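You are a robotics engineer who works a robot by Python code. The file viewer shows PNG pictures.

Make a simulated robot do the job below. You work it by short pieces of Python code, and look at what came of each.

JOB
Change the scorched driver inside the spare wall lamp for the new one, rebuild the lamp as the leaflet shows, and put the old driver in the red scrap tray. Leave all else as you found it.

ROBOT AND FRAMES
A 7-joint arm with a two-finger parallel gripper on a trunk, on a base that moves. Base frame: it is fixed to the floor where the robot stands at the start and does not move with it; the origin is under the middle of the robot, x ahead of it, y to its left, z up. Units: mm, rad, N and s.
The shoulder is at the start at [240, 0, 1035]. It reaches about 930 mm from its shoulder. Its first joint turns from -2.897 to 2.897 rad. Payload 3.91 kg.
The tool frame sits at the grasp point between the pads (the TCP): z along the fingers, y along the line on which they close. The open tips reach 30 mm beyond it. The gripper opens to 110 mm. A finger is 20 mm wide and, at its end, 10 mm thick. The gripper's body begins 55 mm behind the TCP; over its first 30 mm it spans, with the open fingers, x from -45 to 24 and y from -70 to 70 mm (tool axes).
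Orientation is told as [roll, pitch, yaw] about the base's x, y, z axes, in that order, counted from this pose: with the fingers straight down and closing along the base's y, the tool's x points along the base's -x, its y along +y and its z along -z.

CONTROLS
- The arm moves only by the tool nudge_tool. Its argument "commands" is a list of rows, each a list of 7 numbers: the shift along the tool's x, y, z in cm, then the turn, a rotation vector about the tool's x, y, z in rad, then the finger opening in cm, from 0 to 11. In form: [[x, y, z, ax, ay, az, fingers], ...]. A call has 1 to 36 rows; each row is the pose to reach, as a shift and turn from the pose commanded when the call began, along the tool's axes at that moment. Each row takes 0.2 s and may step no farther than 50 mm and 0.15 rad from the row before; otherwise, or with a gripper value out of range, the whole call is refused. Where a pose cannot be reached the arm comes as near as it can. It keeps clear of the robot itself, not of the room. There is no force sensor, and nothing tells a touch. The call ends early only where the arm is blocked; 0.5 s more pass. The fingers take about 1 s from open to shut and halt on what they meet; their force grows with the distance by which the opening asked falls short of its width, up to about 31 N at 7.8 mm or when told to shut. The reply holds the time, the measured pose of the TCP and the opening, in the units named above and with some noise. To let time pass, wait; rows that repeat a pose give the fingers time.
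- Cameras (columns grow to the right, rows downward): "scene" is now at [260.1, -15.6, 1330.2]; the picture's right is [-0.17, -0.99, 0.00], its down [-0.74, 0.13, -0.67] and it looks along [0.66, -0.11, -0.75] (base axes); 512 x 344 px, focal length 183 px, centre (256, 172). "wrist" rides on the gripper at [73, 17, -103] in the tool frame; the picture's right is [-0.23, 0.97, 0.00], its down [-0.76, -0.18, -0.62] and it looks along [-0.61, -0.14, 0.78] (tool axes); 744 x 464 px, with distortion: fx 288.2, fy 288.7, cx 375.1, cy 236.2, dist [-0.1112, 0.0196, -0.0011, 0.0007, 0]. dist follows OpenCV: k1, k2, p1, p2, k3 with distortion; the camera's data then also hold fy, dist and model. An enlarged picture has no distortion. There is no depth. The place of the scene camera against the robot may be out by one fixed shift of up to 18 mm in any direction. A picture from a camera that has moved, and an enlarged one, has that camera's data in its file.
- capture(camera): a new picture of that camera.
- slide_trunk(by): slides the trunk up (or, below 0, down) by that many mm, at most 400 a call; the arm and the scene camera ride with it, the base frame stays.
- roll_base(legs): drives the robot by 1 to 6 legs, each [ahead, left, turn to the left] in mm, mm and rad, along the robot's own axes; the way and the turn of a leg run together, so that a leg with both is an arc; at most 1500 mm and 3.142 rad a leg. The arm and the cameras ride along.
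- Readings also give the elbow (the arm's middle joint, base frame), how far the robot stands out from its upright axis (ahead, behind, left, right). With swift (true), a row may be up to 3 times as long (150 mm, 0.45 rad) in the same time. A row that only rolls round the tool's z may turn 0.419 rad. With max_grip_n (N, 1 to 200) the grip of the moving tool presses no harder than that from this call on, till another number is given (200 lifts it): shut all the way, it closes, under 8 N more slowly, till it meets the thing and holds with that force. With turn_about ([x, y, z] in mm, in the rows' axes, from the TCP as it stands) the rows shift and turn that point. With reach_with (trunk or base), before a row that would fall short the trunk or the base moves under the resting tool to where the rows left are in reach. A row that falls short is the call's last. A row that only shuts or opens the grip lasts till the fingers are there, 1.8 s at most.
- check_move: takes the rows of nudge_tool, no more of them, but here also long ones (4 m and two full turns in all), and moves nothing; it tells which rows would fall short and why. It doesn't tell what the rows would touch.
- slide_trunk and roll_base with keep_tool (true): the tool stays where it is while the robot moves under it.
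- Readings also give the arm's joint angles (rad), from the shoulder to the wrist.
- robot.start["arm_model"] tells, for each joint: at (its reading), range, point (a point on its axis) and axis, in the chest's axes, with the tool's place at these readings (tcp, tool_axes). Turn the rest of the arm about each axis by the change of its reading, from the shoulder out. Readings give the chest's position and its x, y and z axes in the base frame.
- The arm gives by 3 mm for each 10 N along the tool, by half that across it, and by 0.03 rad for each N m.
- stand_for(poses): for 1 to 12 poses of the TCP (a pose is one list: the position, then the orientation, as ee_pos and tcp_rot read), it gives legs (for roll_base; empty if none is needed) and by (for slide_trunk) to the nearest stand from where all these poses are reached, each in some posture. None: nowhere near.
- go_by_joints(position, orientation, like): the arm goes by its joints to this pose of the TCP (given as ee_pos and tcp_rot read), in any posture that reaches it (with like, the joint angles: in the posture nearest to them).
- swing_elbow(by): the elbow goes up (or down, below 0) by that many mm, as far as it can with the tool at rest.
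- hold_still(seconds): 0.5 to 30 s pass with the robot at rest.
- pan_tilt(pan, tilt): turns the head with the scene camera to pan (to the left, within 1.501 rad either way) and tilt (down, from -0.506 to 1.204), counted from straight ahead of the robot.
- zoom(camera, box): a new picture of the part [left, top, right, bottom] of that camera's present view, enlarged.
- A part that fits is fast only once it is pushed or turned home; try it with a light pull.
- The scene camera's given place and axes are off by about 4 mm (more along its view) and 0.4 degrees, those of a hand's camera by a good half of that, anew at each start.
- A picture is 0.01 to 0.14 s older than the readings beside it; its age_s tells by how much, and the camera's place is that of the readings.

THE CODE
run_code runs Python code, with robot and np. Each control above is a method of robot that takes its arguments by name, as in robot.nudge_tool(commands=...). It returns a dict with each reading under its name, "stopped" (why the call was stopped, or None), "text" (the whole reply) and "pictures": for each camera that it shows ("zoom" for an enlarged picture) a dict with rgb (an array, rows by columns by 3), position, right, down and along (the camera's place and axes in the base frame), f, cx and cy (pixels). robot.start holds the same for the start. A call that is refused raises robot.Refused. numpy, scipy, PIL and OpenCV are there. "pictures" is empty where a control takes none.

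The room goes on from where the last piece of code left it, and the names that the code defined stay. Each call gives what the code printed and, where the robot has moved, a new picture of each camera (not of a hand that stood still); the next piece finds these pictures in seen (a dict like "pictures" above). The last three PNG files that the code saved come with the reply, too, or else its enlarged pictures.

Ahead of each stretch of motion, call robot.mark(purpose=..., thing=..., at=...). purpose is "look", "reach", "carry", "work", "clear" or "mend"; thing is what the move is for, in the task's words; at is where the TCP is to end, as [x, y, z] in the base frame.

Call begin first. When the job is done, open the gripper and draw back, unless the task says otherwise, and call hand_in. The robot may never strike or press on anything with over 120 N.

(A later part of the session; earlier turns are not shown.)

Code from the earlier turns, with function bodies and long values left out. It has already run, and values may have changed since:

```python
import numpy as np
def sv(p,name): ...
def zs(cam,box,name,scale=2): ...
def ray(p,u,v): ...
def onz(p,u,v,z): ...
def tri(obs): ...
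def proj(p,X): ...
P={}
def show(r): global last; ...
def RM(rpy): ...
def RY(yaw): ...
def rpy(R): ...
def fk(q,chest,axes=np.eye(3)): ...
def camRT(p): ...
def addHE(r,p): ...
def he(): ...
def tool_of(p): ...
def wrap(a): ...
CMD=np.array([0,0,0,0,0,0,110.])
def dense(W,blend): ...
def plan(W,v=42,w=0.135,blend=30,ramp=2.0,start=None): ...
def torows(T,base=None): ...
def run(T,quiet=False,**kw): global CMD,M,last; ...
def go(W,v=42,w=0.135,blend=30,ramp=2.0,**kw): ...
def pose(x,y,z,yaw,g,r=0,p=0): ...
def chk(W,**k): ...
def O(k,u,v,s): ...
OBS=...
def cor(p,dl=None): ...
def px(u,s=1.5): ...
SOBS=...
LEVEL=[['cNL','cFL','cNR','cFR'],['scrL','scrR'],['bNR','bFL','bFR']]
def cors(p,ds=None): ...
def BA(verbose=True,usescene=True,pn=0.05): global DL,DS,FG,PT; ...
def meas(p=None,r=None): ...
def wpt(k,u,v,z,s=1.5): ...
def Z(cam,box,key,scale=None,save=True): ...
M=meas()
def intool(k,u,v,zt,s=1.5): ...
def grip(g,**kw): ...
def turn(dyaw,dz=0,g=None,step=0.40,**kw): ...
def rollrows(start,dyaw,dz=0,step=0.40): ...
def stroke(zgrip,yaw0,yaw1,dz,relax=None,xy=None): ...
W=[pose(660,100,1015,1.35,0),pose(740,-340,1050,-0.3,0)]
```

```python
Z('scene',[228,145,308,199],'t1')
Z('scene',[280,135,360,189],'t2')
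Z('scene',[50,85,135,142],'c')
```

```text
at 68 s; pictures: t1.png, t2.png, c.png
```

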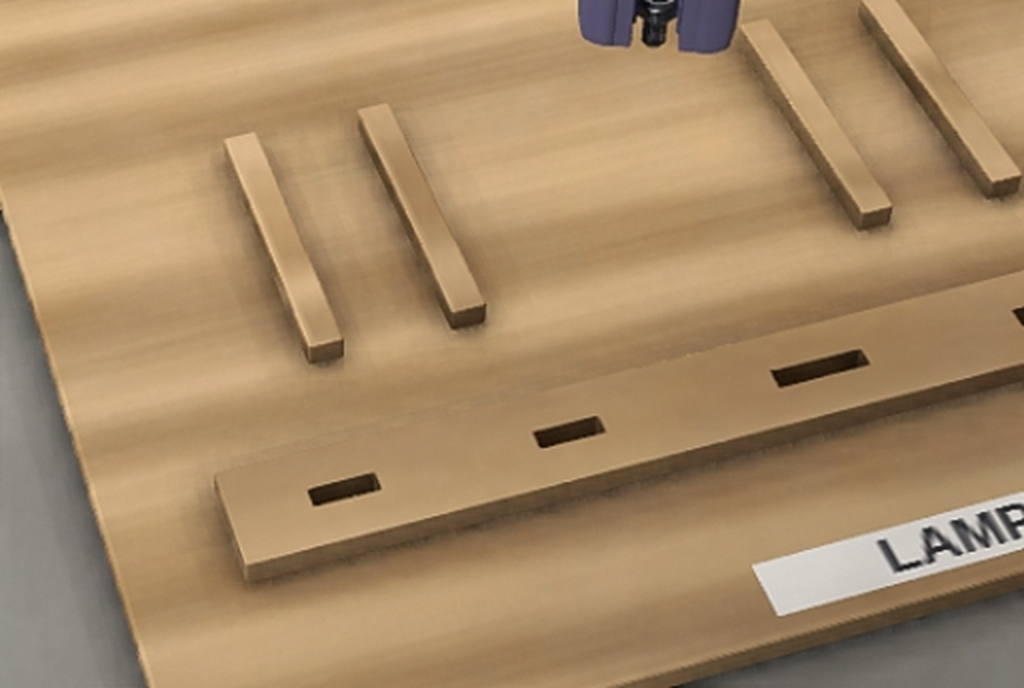

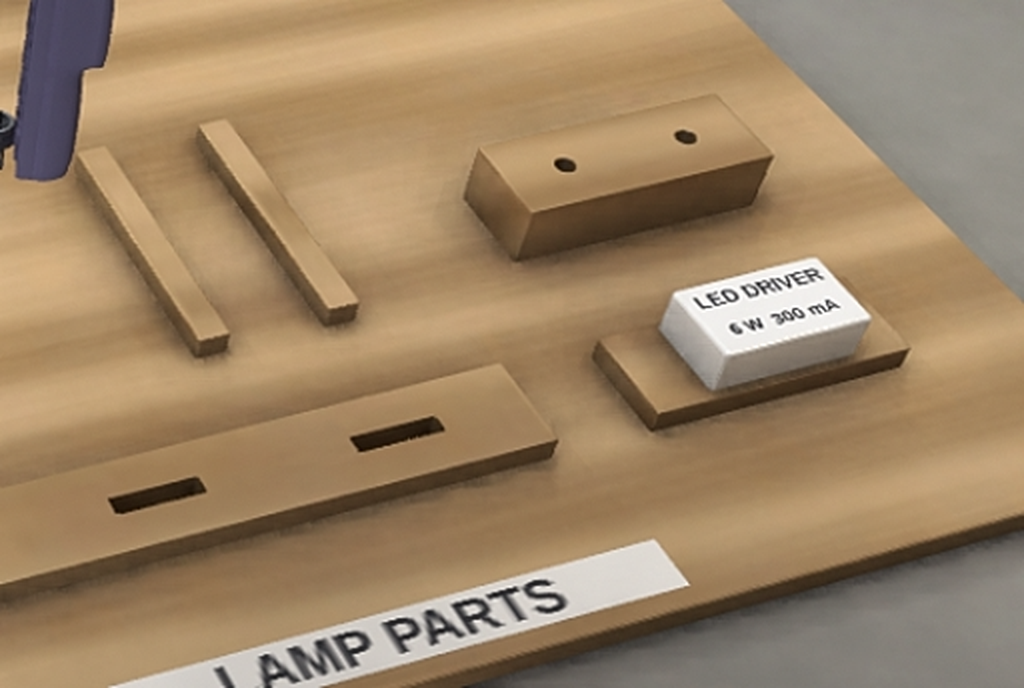

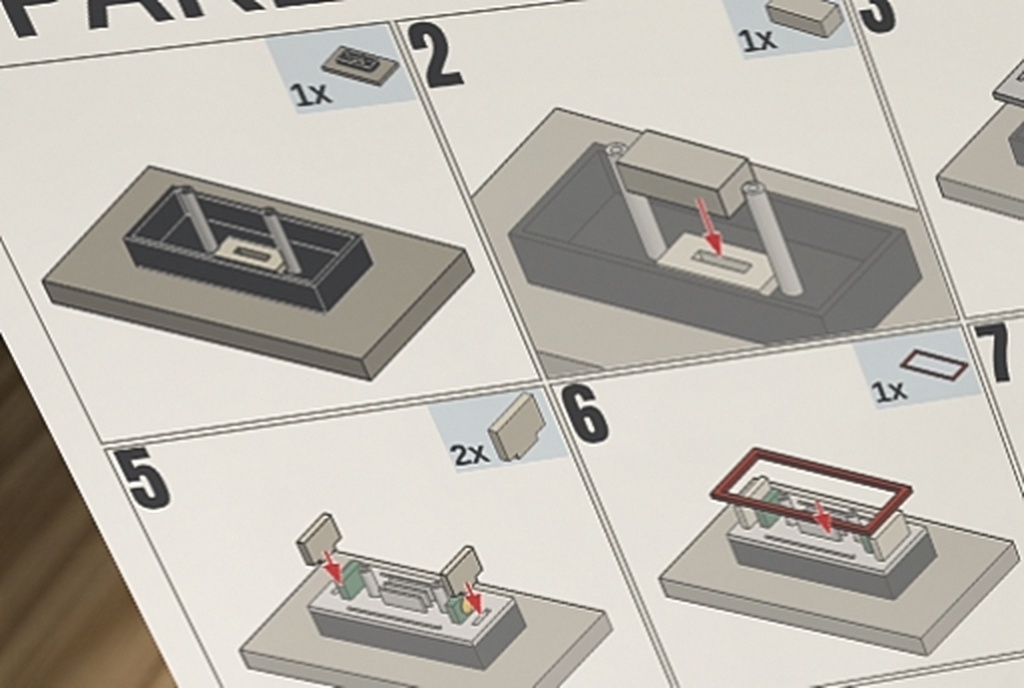

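```python
def addpt(n,w=(),s=()):
    OBS.setdefault(n,[]); OBS[n]+=list(w); SOBS.setdefault(n,[]); SOBS[n]+=list(s)
addpt('h1',[('b3',717,472)],[('t2',564,164),('s1',526,283)])
addpt('h2',[('b3',578,562)],[('t2',685,136),('s1',598,267)])
addpt('kNL',[('b3',728,379)],[('t2',530,214)]); addpt('kNR',[('b3',452,563)],[('t2',774,156)]); addpt('kFL',[('b3',850,469)],[('t2',477,150)]); addpt('kFR',[('b3',575,641)],[('t2',717,94)])
LEVEL.append(['h1','h2','kNL','kNR','kFL','kFR'])
addpt('S1',[('b1',547,191)],[('t1',344,489)]); addpt('S2',[('b1',342,351)],[('t1',569,432)]); addpt('S3',[('b2',718,213)],[('t1',819,368),('t2',157,496),('s1',307,459)]); addpt('S4',[('b2',386,475)],[('t2',397,434),('s1',446,428)])
addpt('rNR',[('b2',146,542)],[('t2',557,440)]); addpt('rFR',[('b2',291,663)],[('t2',501,364)]); addpt('rNL',[('b1',632,41)],[('t1',246,566)])
LEVEL.append(['S1','S2','S3','S4','rNR','rFR','rNL'])
addpt('dNL',[('b3',332,201)],[('t2',724,355)]); addpt('dNR',[('b3',179,326)],[('t2',871,318)]); addpt('dFL',[('b3',463,291)],[('t2',672,291)]); addpt('dFR',[('b3',303,410)],[('t2',817,257)])
LEVEL.append(['dNL','dNR','dFL','dFR'])
addpt('a1NL',[('b1',621,368)],[('t1',306,348)]); addpt('a1FL',[('b1',751,592)],[('t1',224,140)]); addpt('a2NR',[('b1',461,479)],[('t1',486,304)]); addpt('a2FR',[('b1',605,677)],[('t1',387,102)])
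LEVEL.append(['a1NL','a1FL','a2NR','a2FR'])
addpt('kbot',[('b3',752,306)],[('t2',517,260)])
BA(pn=.6)
def toolcam(k,s=None):
    # a wrist picture with its camera in the tool frame
    p=cor(P[k]); t,R=tool_of(P[k]); q=dict(p); q['position']=R.T@(p['position']-t)
    for a in('right','down','along'): q[a]=R.T@p[a]
    return q
def scene_in_tool(k,Mv,fing=()):
    p=cors(P[k]); R=RM(Mv[3:6]); q=dict(p); q['position']=R.T@(p['position']-Mv[:3])
    for a in('right','down','along'): q[a]=R.T@p[a]
    if fing:
        sh=[]
        for X,u,v in fing:
            o,d=ray(q,px(u,2),px(v,2)); e=np.array(X)-o; sh.append(e-d*(e@d))
        print('shift',np.round(sh,2).tolist()); q['position']=q['position']+np.mean(sh,0)
    return q
qs=scene_in_tool('sc1',M,[([9.8,4.7,30],396,520),([9.8,-4.7,30],514,530)]); qw=toolcam('wc1')
print('ring',tri([(qs,px(466,2),px(390,2)),(qw,px(540),px(462))]))
print('tip',tri([(qs,px(452,2),px(505,2)),(qw,px(541),px(233))]))
```

```text
dl [ 0.74 -0.63  0.6 ] [ 0.75  0.17 -2.45] finger [ 9.79  0.84 29.96] ds [-4.12  3.24 -3.83] [-4.92 -2.34  6.05] cost 15.994025066878997 pose noise [ 0.07 -0.32  0.17 -0.31  0.09 -0.85 -0.28 -0.22  0.06  0.78  0.5   0.31]
{'scrR': [655.7, 110.0, 935.0], 'scrL': [650.3, 171.7, 935.0], 'cNL': [610.9, 208.6, 930.6], 'cFL': [682.9, 214.8, 930.7], 'cNR': [623.3, 66.6, 930.6], 'cFR': [695.4, 73.1, 930.7], 'bNR': [585.0, 15.3, 868.4], 'bFL': [720.2, 266.2, 868.4], 'bFR': [742.3, 29.0, 868.4], 'h1': [859.1, -556.7, 878.1], 'h2': [864.5, -596.5, 878.1], 'kNL': [841.9, -538.9, 878.1], 'kNR': [852.4, -617.7, 878.1], 'kFL': [870.8, -535.0, 878.1], 'kFR': [881.5, -614.0, 878.1], 'S1': [751.1, -278.5, 866.3], 'S2': [758.9, -338.0, 866.3], 'S3': [768.3, -407.3, 866.3], 'S4': [777.8, -476.6, 866.3], 'rNR': [768.1, -517.5, 866.3], 'rFR':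 [797.6, -514.1, 866.3], 'rNL': [732.9, -251.3, 866.3], 'dNL': [776.6, -564.6, 881.5], 'dNR': [782.7, -608.9, 881.5], 'dFL': [801.6, -560.9, 881.5], 'dFR': [807.6, -606.3, 881.5], 'a1NL': [799.3, -277.5, 866.4], 'a1FL': [881.7, -266.7, 866.4], 'a2NR': [805.9, -326.3, 866.4], 'a2FR': [888.6, -314.9, 866.4], 'kbot': [841.7, -539.2, 859.1]}
shift [[0.3, 0.69, 0.36], [0.27, 0.74, 0.35]]
ring (array([-2.38, -0.11, 26.13]), [0.11, 0.11])
tip (array([-2.15, -0.07, 38.26]), [0.09, 0.09])
at 68 s; pictures: none, as the robot has not moved
```

```python
def tcp_for(X,off,yaw,g):
    R=RY(yaw); return pose(*(np.array(X)-R@np.array(off)),yaw,g)
off1=np.array([-2.0,-0.1,37.9])
tg=tcp_for(PT['h1']+[0,0,7],off1,-0.62,0); up=tg.copy(); up[2]+=35
W=[up,tg]; chk(W)
robot.mark(purpose='carry',thing='right screw of the lamp',at=tg[:3].tolist())
go(W,v=40,blend=25,ramp=3)
Z('wrist',[340,155,410,210],'wc2')
Z('scene',[305,128,345,160],'sc2')
```

```text
9 every row is in reach
t 70.8 at [ 858.55 -556.68  922.79] rot [0.0023, -0.0015, -0.6202] err [ 1.01 -1.26 -0.22] [ 2.3 -1.5 -0.2] grip 7.8 q [1.335, 1.717, -1.501, 1.4, -1.438, 1.662, -2.449]
at 71 s; pictures: scene, wrist, wc2.png, sc2.png
```

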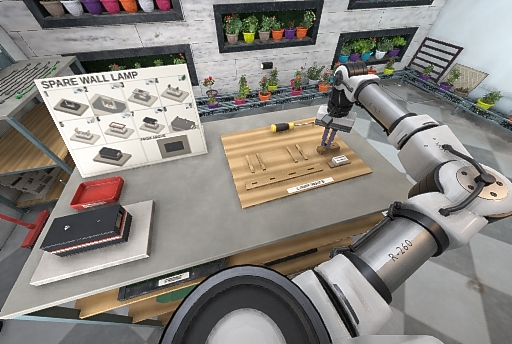

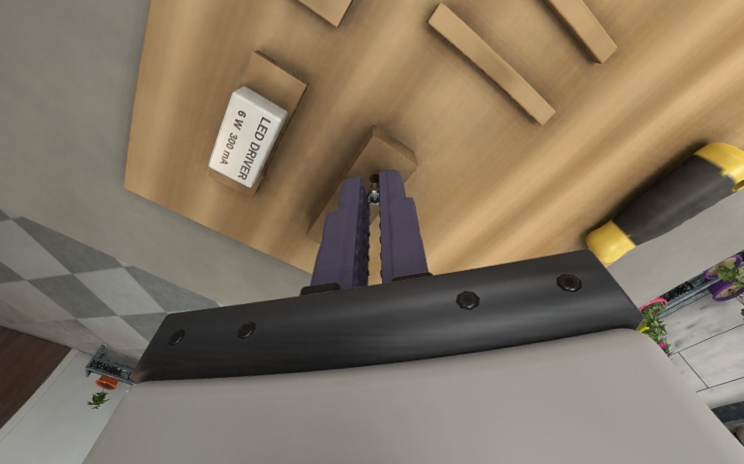

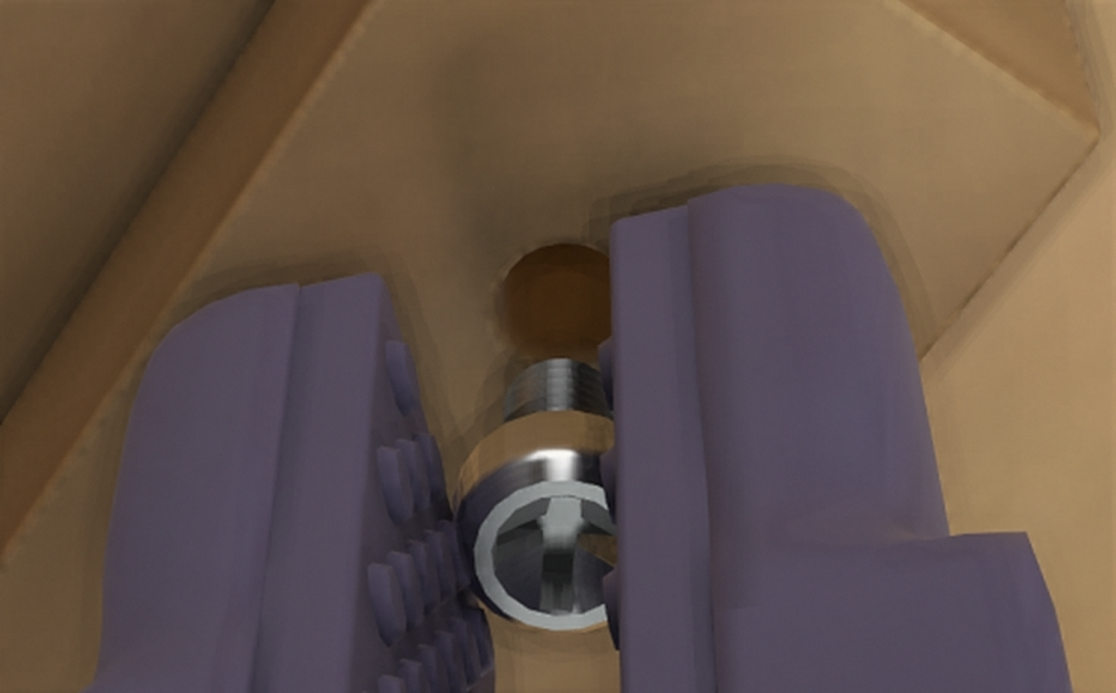

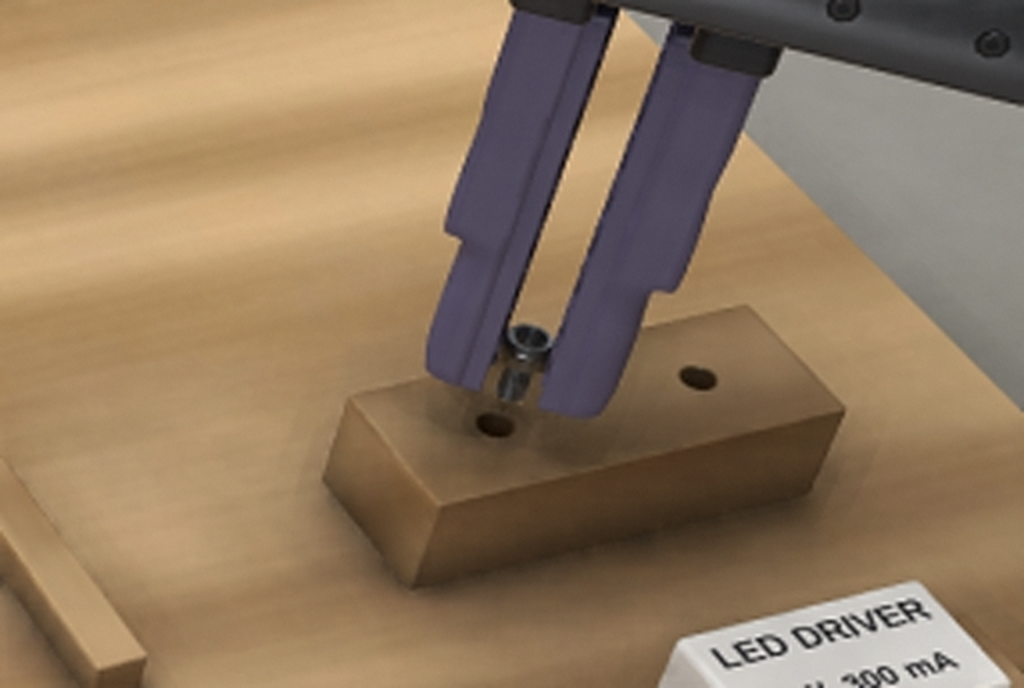

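```python
qs=scene_in_tool('sc2',M,[([9.8,4.7,30],477,389),([9.8,-4.7,30],539,411)]); qw=toolcam('wc2')
hole=tri([(qs,px(496,2),px(424,2)),(qw,px(563),px(302))]); print('hole',hole)
print('tip',tri([(qs,px(511,2),px(392,2)),(qw,px(559),px(405))]))
print('ring',tri([(qs,px(530,2),px(339,2)),(qw,px(558),px(556))]))
print(intool('wc2',563,302,M[2]-878.1),intool('wc2',559,405,37.9),intool('wc2',497,302,M[2]-878.1),intool('wc2',505,405,37.9))
Z('wrist',[190,0,640,200],'b4')
Z('wrist',[195,40,345,205],'b5')
```

```text
shift [[-0.18, -0.28, -0.23], [-0.65, 0.81, -0.81]]
hole (array([ 0.37,  0.47, 42.89]), [0.06, 0.06])
tip (array([-1.41, -0.09, 36.94]), [0.03, 0.03])
ring (array([-2.32, -0.19, 26.  ]), [0.11, 0.11])
[-0.52  0.31 44.69] [-1.91 -0.18 37.9 ] [ 0.15 -2.58 44.69] [-1.38 -2.48 37.9 ]
at 71 s; pictures: b4.png, b5.png
```

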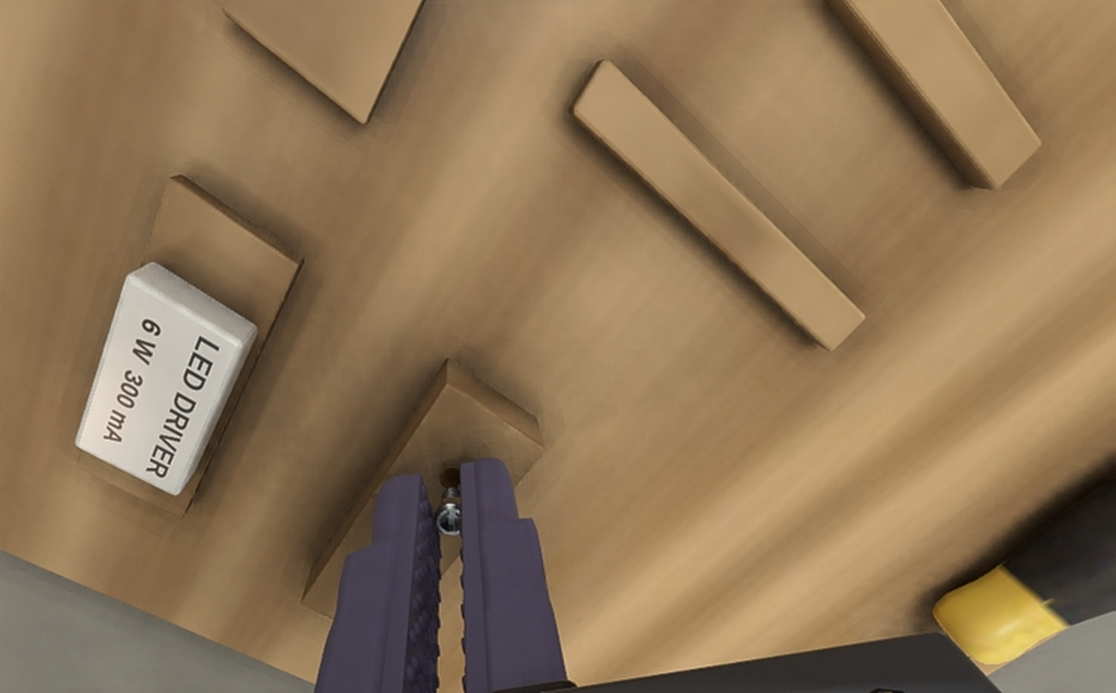

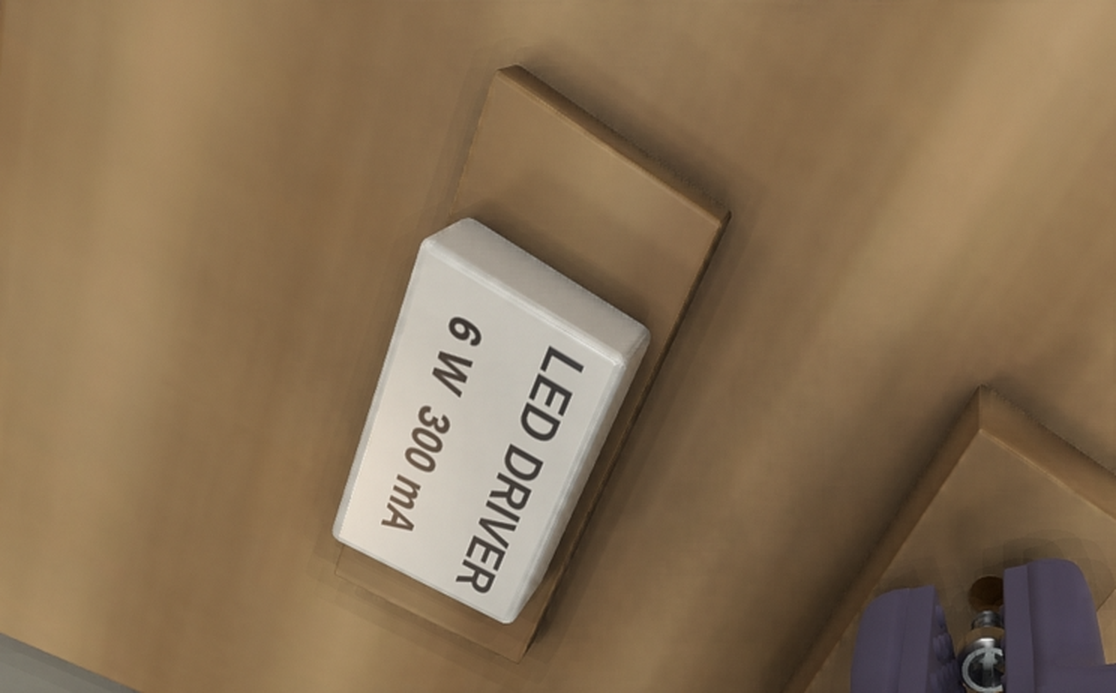

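```python
t=CMD.copy(); t[2]-=4.8; go([t],v=3,ramp=0)
Z('wrist',[340,155,410,210],'wc3')
Z('scene',[305,128,345,160],'sc3')
```

```text
t 71.4 at [ 858.37 -555.86  917.88] rot [0.0031, -0.001, -0.6162] err [ 0.83 -0.43 -0.33] [ 3.1 -1.   3.8] grip 7.8 q [1.337, 1.71, -1.506, 1.401, -1.442, 1.656, -2.447]
at 71 s; pictures: scene, wrist, wc3.png, sc3.png
```

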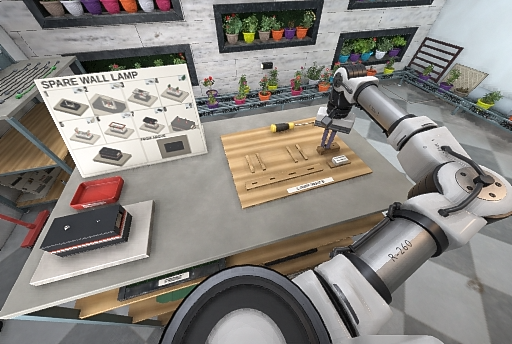

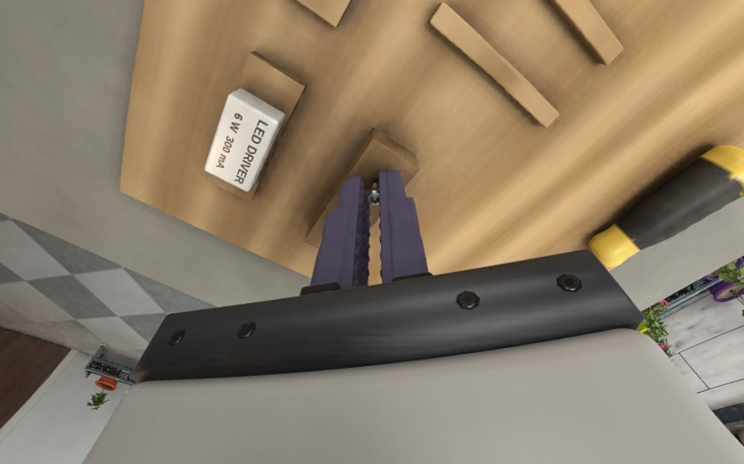

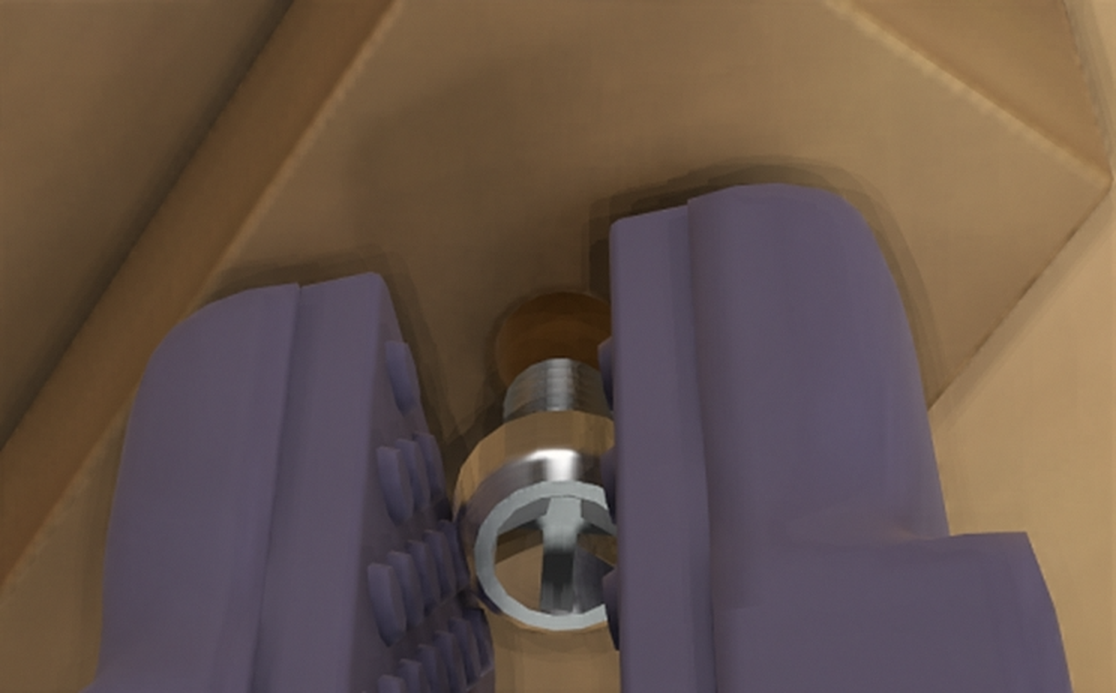

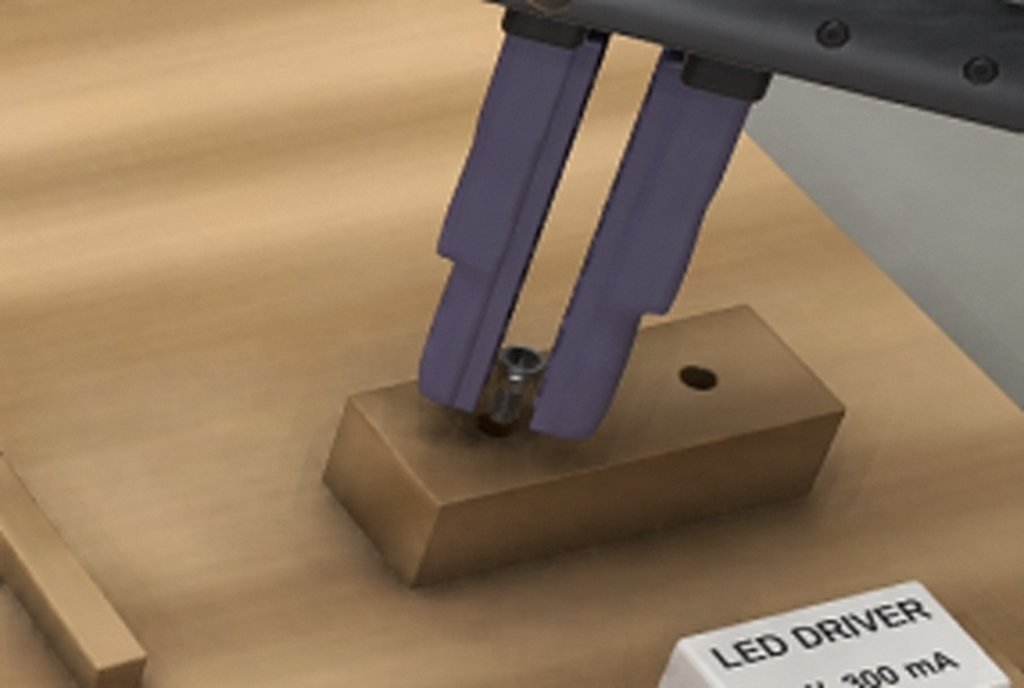

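```python
def nud(dx,dy,dz,g=None,v=3,**kw):
    """shift along tool x,y and world z"""
    t=CMD.copy(); t[:3]+=RY(CMD[5])@np.array([dx,dy,0.])+[0,0,dz]
    if g is not None: t[6]=g
    return go([t],v=v,ramp=0,**kw)
print(intool('wc3',563,351,M[2]-878.5),intool('wc3',559,405,37.7))
nud(1.5,0.35,-0.5)
Z('wrist',[340,155,410,210],'wc3')
Z('scene',[305,128,345,160],'sc3')
```

```text
[-0.14  0.46 39.38] [-1.79 -0.1  37.7 ]
t 71.9 at [ 856.06 -555.58  917.7 ] rot [0.0017, 0.0003, -0.6195] err [-0.46 -1.32 -0.02] [1.7 0.3 0.5] grip 7.8 q [1.342, 1.71, -1.504, 1.414, -1.442, 1.655, -2.442]
at 72 s; pictures: scene, wrist, wc3.png, sc3.png
```

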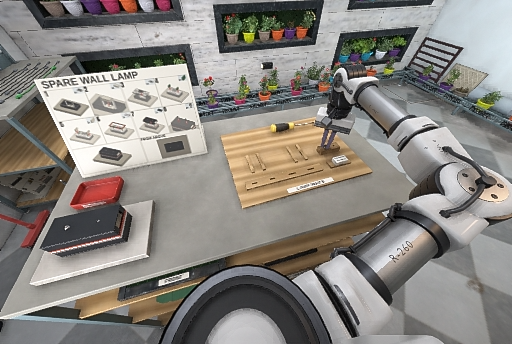

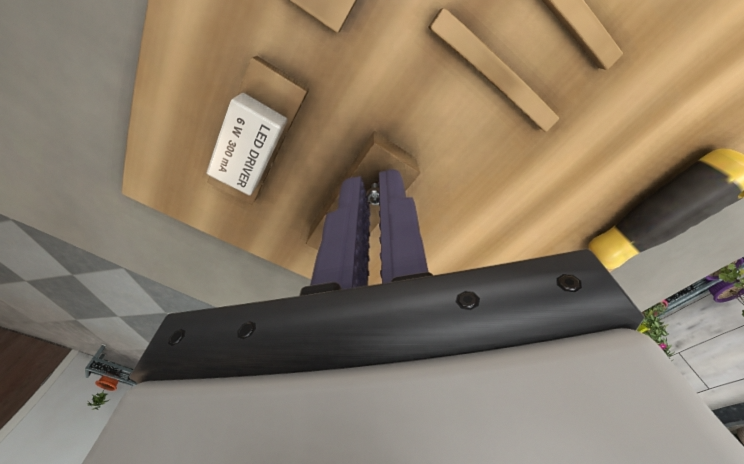

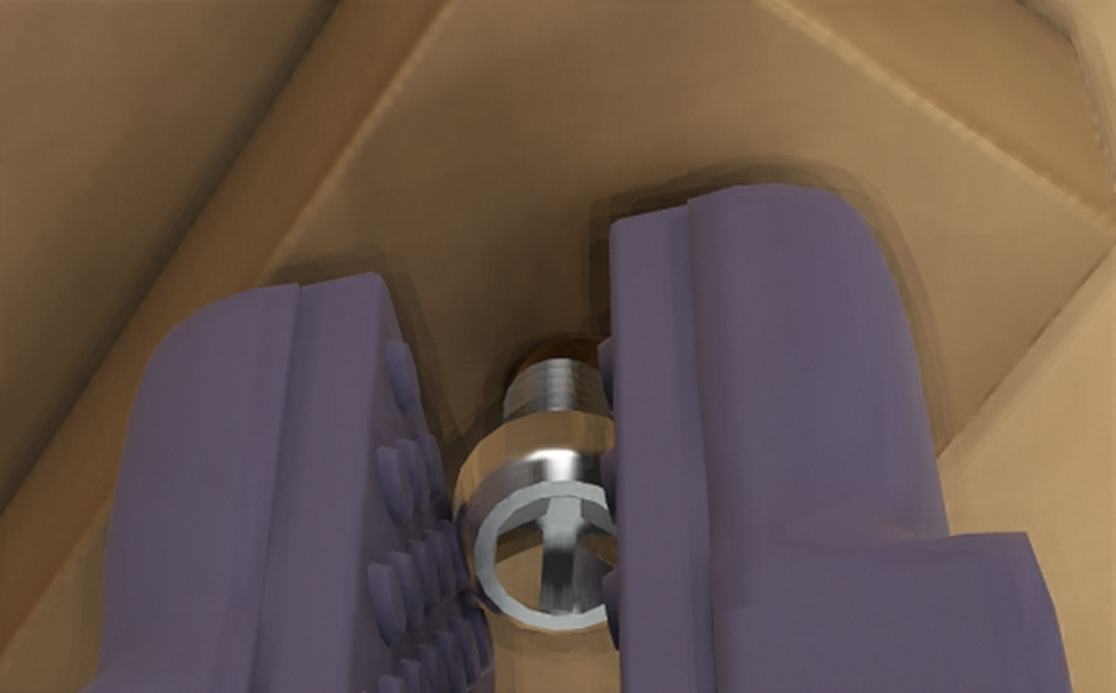

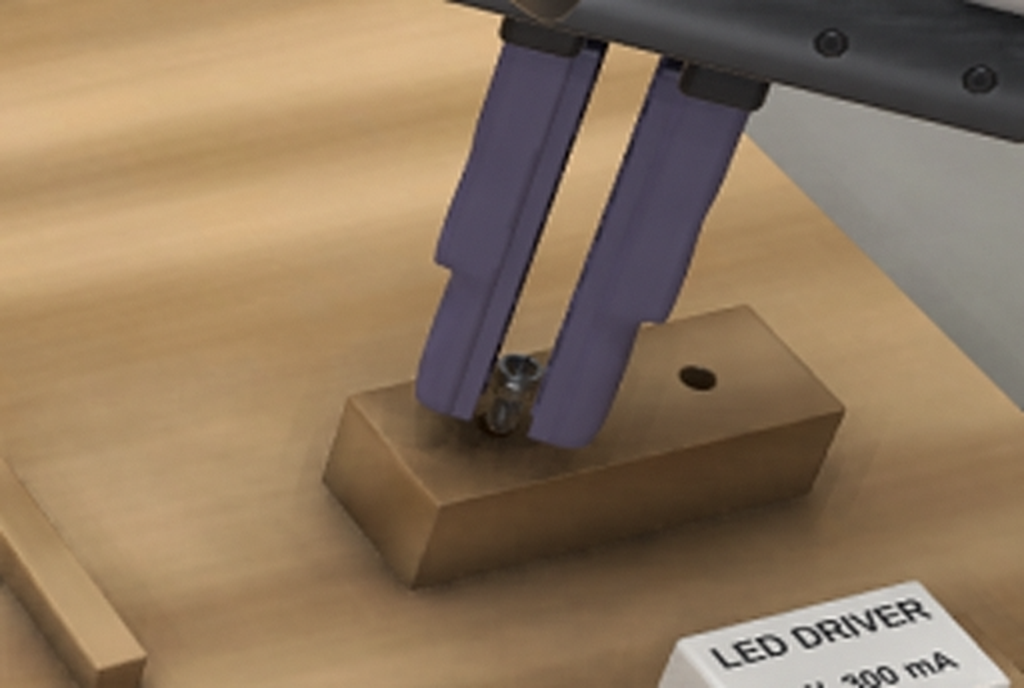

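```python
a=CMD.copy(); a[:3]+=RY(CMD[5])@np.array([0,.45,0.]); b=a.copy(); b[2]-=7.6
run([a]+list(plan([b],v=2.5,ramp=0,start=a)))
Z('wrist',[340,155,410,210],'wc3')
Z('scene',[305,128,345,160],'sc3')
```

```text
t 73.2 at [ 856.71 -554.58  908.81] rot [0.0028, 0.0004, -0.6203] err [-0.07 -0.68 -1.3 ] [ 2.8  0.4 -0.3] grip 7.8 q [1.342, 1.702, -1.515, 1.417, -1.45, 1.644, -2.438]
at 73 s; pictures: scene, wrist, wc3.png, sc3.png
```

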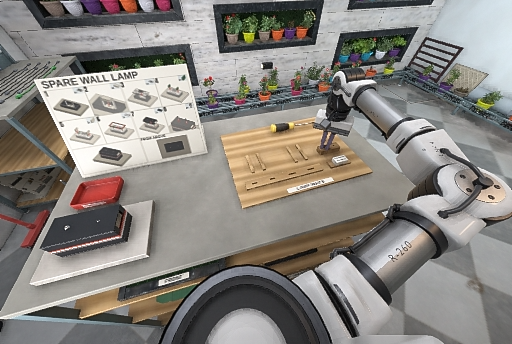

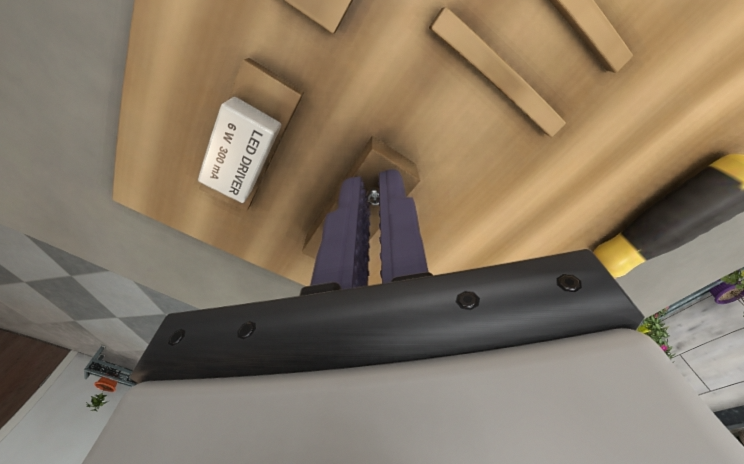

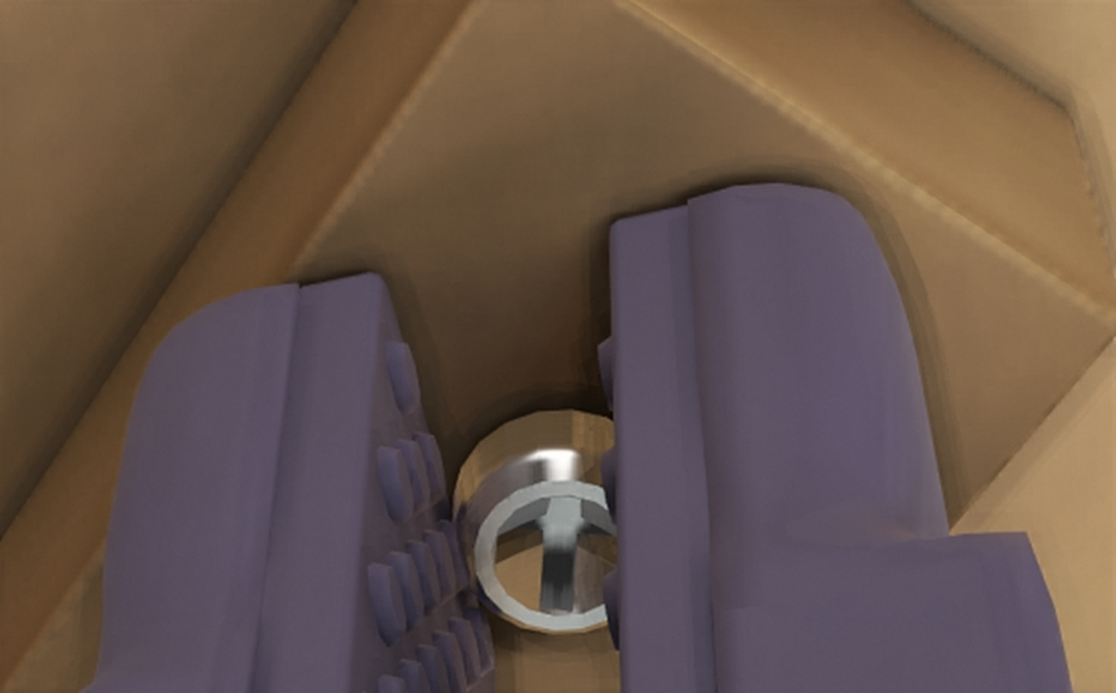

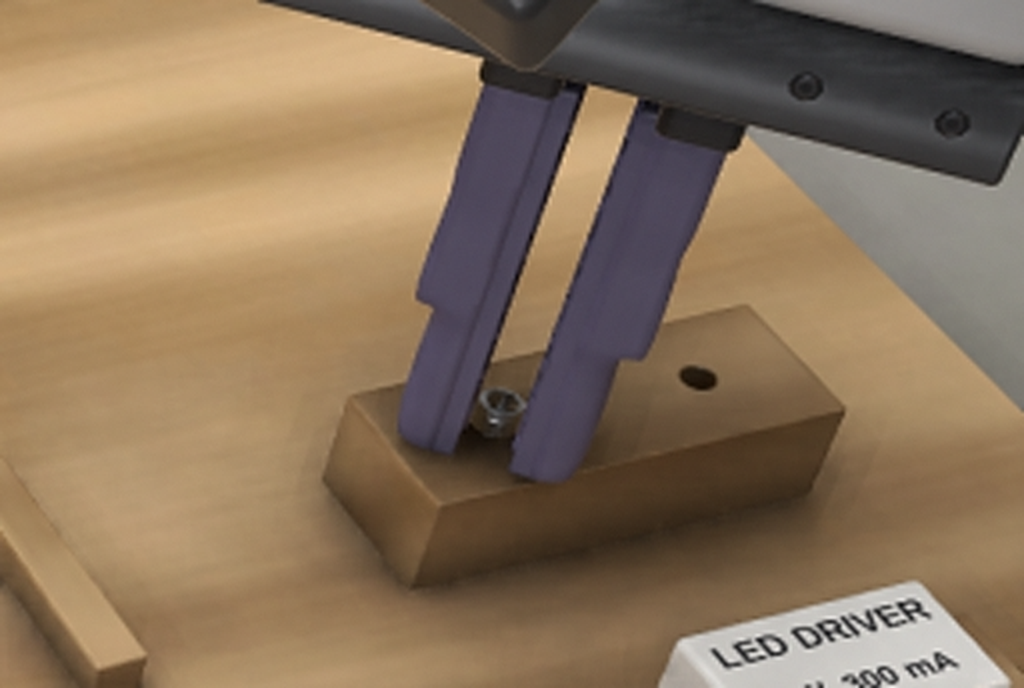

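```python
PL={'screw1':CMD.copy()}
robot.mark(purpose='clear',thing='right screw of the lamp',at=[856.8,-553.9,940])
grip(18,quiet=True)
a=CMD.copy(); a[2]+=50; a[5]-=0.15
W=[a,pose(690,40,1010,-3.5,18),pose(650,171.3,1000,-3.95,18),pose(650,171.3,972,-4.05,18)]
chk(W,v=46,w=0.146)
robot.mark(purpose='reach',thing='left screw of the lamp',at=[650,171.3,961.5])
go(W,v=46,w=0.146,blend=30)
Z('wrist',[310,140,435,218],'w9'); print(last["joints allow a turn about the tool's z of"])
```

```text
26 every row is in reach
t 79.7 at [650.42 170.07 972.01] rot [0.002, 0.0037, -4.0528] err [ 0.42 -1.23  0.01] [ 2.   3.7 -2.8] grip 17.8 q [0.028, 1.965, -1.489, 1.854, -1.169, 1.539, 2.747]
[0.349, -5.76]
at 80 s; pictures: scene, wrist, w9.png
```

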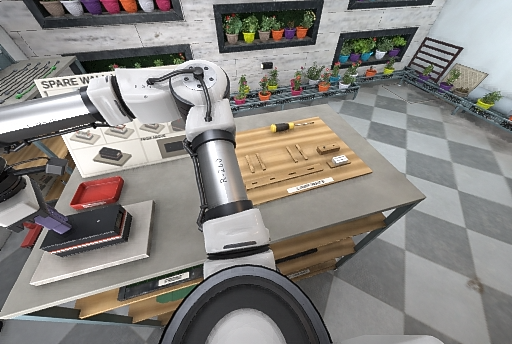

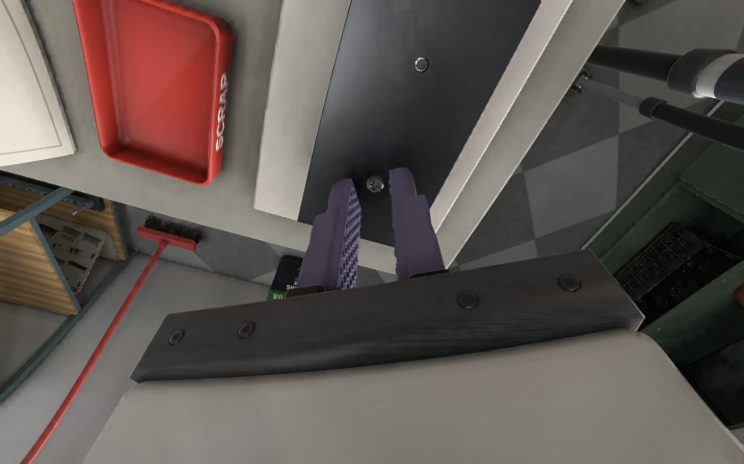

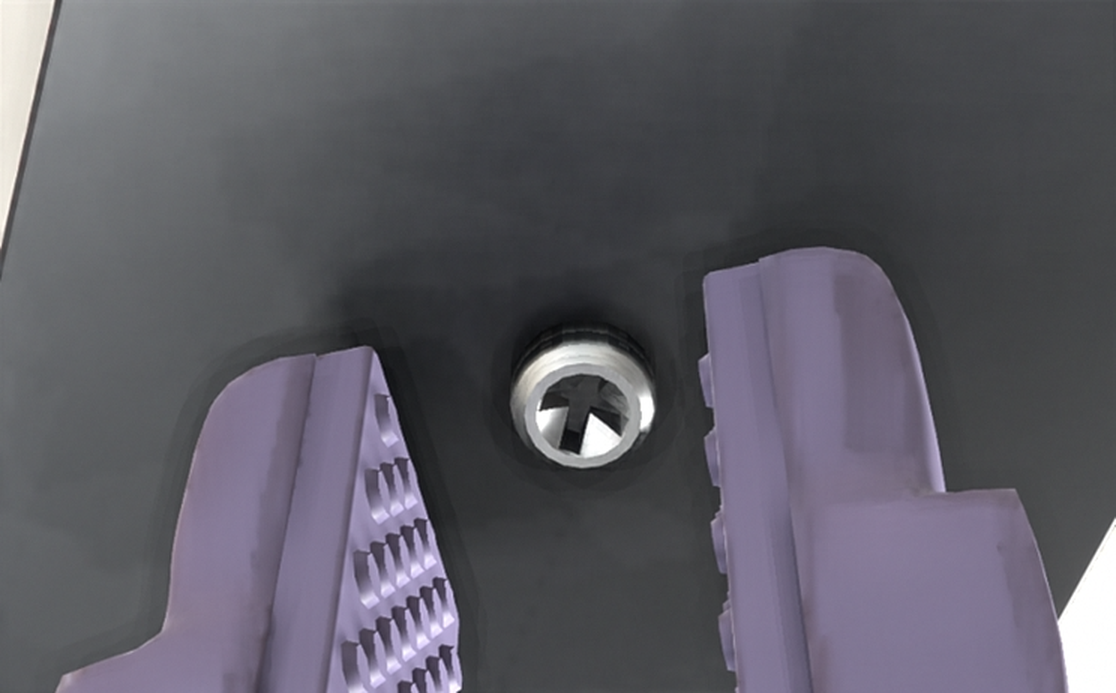

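```python
s=wpt('w9',583,414,935.0); print(s)
xyL=np.array([(s[0]+650.3)/2-0.1,(s[1]+171.7)/2])
a=CMD.copy(); a[:2]=xyL; a[2]=961.2; a[5]=-4.1
T=list(plan([a],v=5,ramp=0)); b=a.copy(); b[6]=0; T+=[a,b]+rollrows(b,5.72,0.9)
robot.mark(purpose='work',thing='left screw of the lamp',at=[float(xyL[0]),float(xyL[1]),966])
run(T)
Z('wrist',[310,140,435,218],'b')
```

```text
[649.69 170.6  935.  ]
t 84.9 at [649.61 170.32 963.03] rot [0.005, 0.0, 1.6194] err [-0.29 -0.83  0.93] [ 5.   0.  -0.6] grip 7.9 q [-0.014, 1.688, -1.312, 1.868, -1.375, 1.778, -2.845]
at 85 s; pictures: scene, wrist, b.png
```

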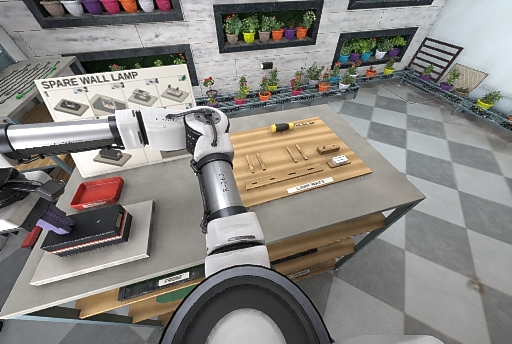

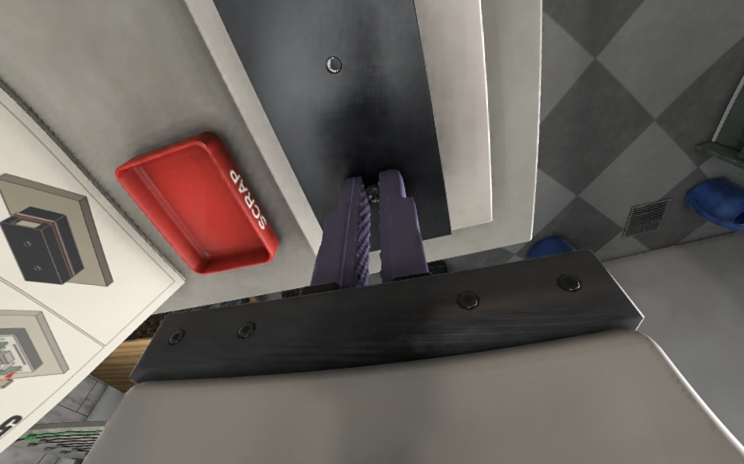

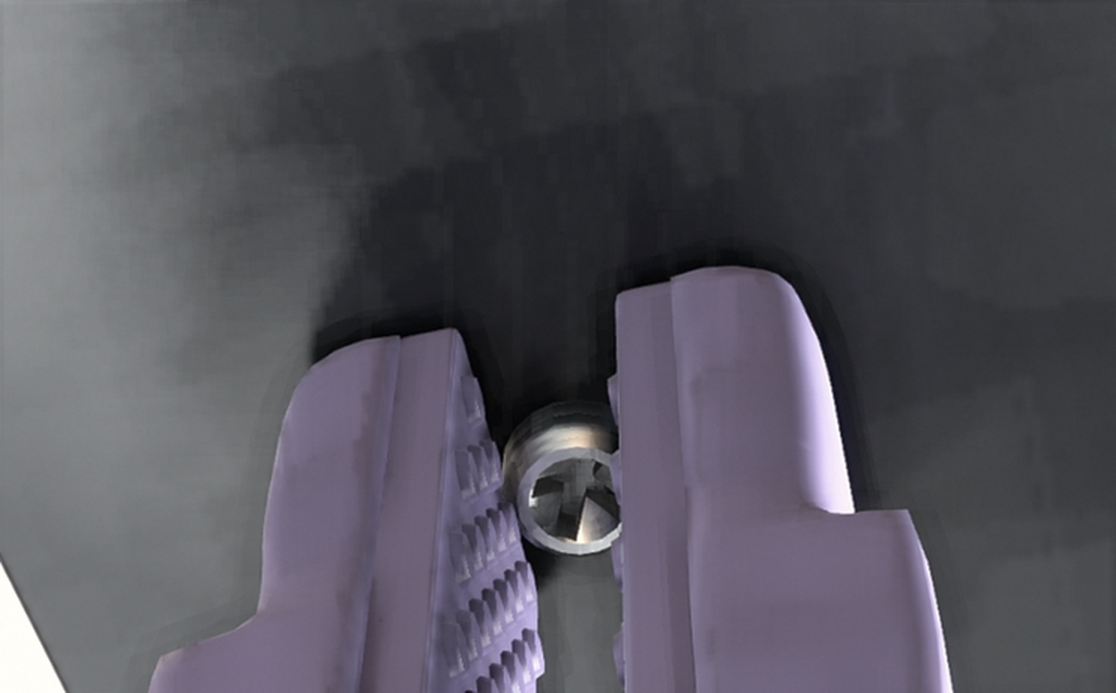

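```python
xyL=np.array([649.8,170.9])
for k in range(1,5):
    stroke(961.0+0.8*k,-4.1,1.62,0.9,xy=xyL)
Z('wrist',[310,140,435,218],'a')
stroke(964.3,-4.1,1.0,2.8,xy=xyL)
Z('wrist',[310,140,435,218],'b')
```

```text
t 93.5 at [649.96 170.82 963.48] rot [0.0047, 0.0056, 1.6226] err [ 0.16 -0.08  0.78] [4.7 5.6 2.6] grip 7.9 q [-0.005, 1.728, -1.344, 1.866, -1.346, 1.74, -2.857]
t 101.9 at [649.18 169.97 963.7 ] rot [0.0031, -0.0044, 1.6222] err [-0.62 -0.93  0.2 ] [ 3.1 -4.4  2.2] grip 7.7 q [-0.005, 1.723, -1.333, 1.868, -1.351, 1.745, -2.854]
t 110.3 at [649.   170.43 964.84] rot [0.005, 0.0011, 1.6229] err [-0.8  -0.47  0.54] [5.  1.1 2.9] grip 7.7 q [-0.009, 1.723, -1.33, 1.862, -1.347, 1.754, -2.855]
t 118.5 at [648.85 169.96 965.4 ] rot [0.0036, 0.0011, 1.6223] err [-0.95 -0.94  0.3 ] [3.6 1.1 2.3] grip 7.7 q [-0.014, 1.703, -1.312, 1.862, -1.361, 1.777, -2.85]
t 126.4 at [649.59 170.83 966.41] rot [0.0024, 0.0042, 0.999] err [-0.21 -0.07 -0.69] [ 2.4  4.2 -1. ] grip 7.6 q [0.003, 1.78, -1.367, 1.861, -1.306, 1.702, -2.246]
at 126 s; pictures: scene, wrist, a.png, b.png
```

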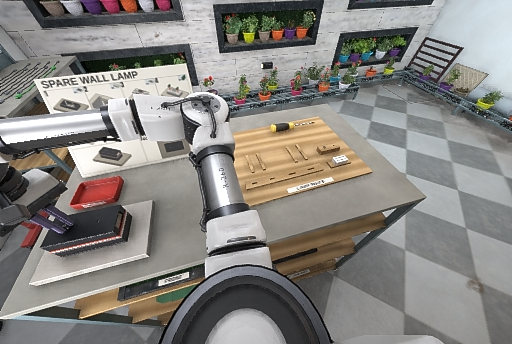

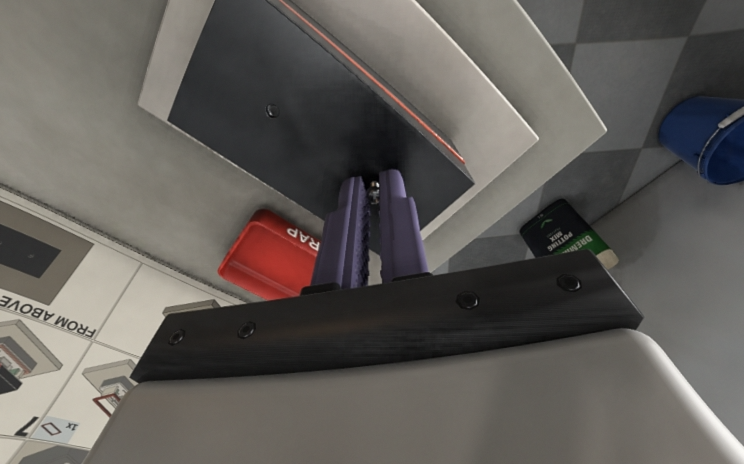

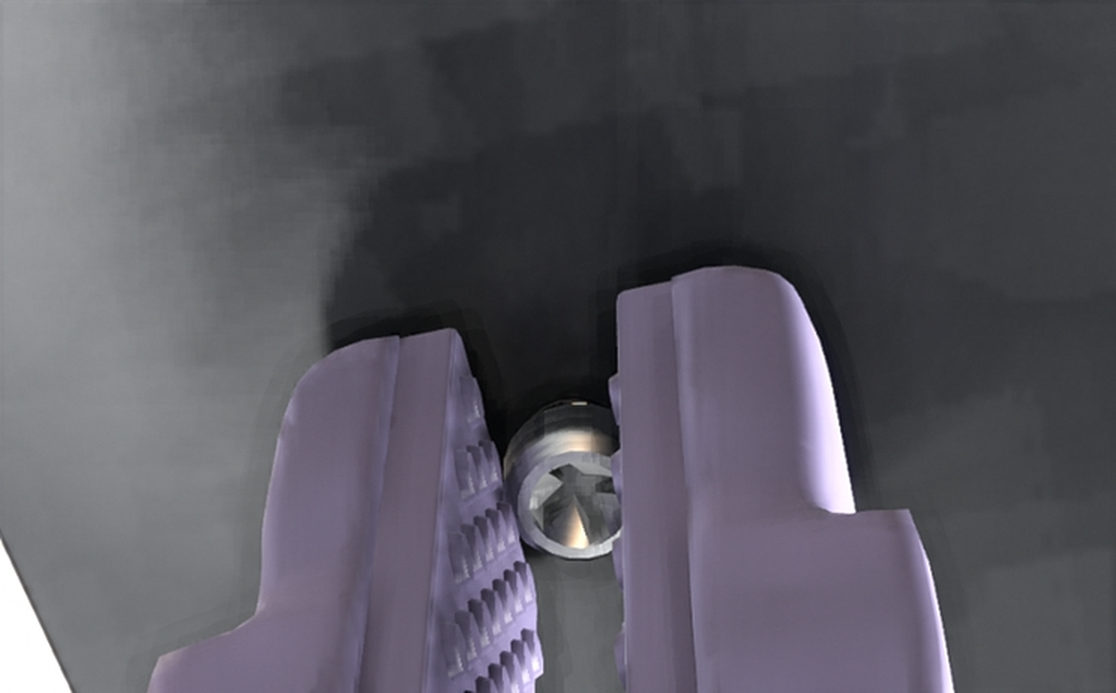

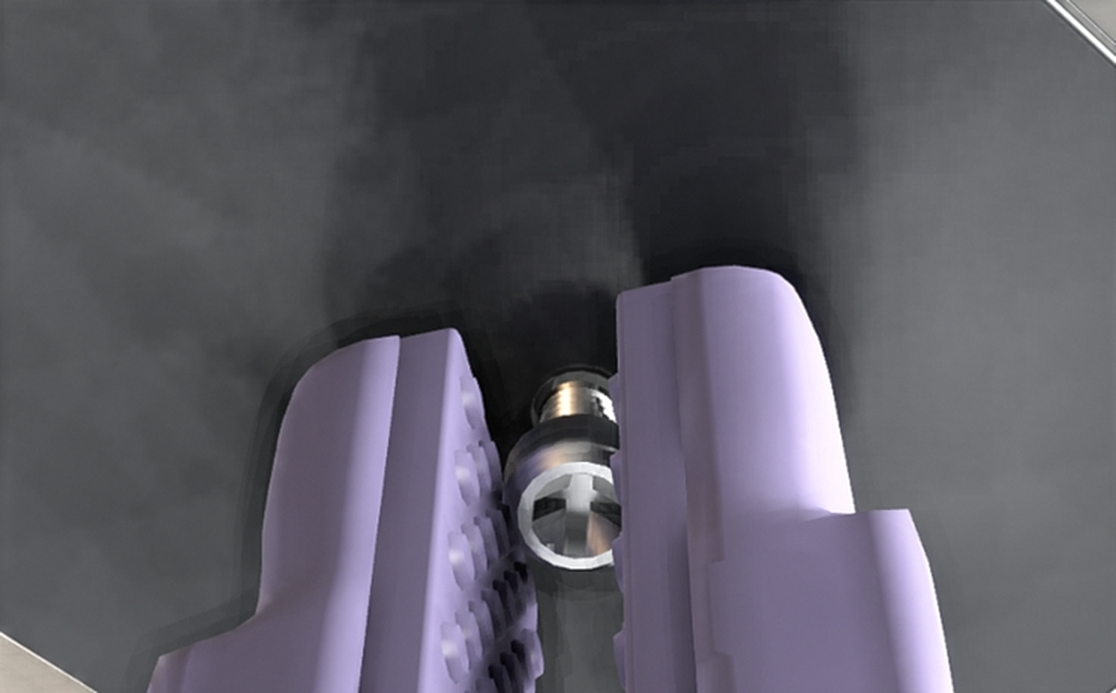

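```python
robot.mark(purpose='carry',thing='left screw of the lamp',at=[862.5,-594.8,920])
nud(0,0,4,v=3)
assert M[2]-CMD[2]>-2
tg=tcp_for([863.8,-595.5,878.3+3.5],[-1.5,-0.1,37.5],-0.62,0); up=tg.copy(); up[2]+=50
a=CMD.copy(); a[2]=1010
W=[a,pose(720,-100,1010,0.4,0),up,tg]; chk(W,v=46)
go(W,v=46,blend=[25,100,30],ramp=3)
Z('wrist',[340,155,410,210],'wc2')
Z('scene',[310,128,350,160],'sc2')
```

```text
t 127.0 at [651.29 170.72 971.37] rot [0.0027, 0.0026, 0.9963] err [ 1.49 -0.18  0.27] [ 2.7  2.6 -3.7] grip 7.6 q [0.003, 1.785, -1.361, 1.855, -1.3, 1.707, -2.244]
21 every row is in reach
t 131.8 at [ 863.72 -595.76  919.11] rot [-0.0004, -0.0016, -0.6188] err [ 1.08 -1.21 -0.19] [-0.4 -1.6  1.2] grip 7.6 q [1.311, 1.693, -1.496, 1.262, -1.478, 1.679, -2.562]
at 132 s; pictures: scene, wrist, wc2.png, sc2.png
```

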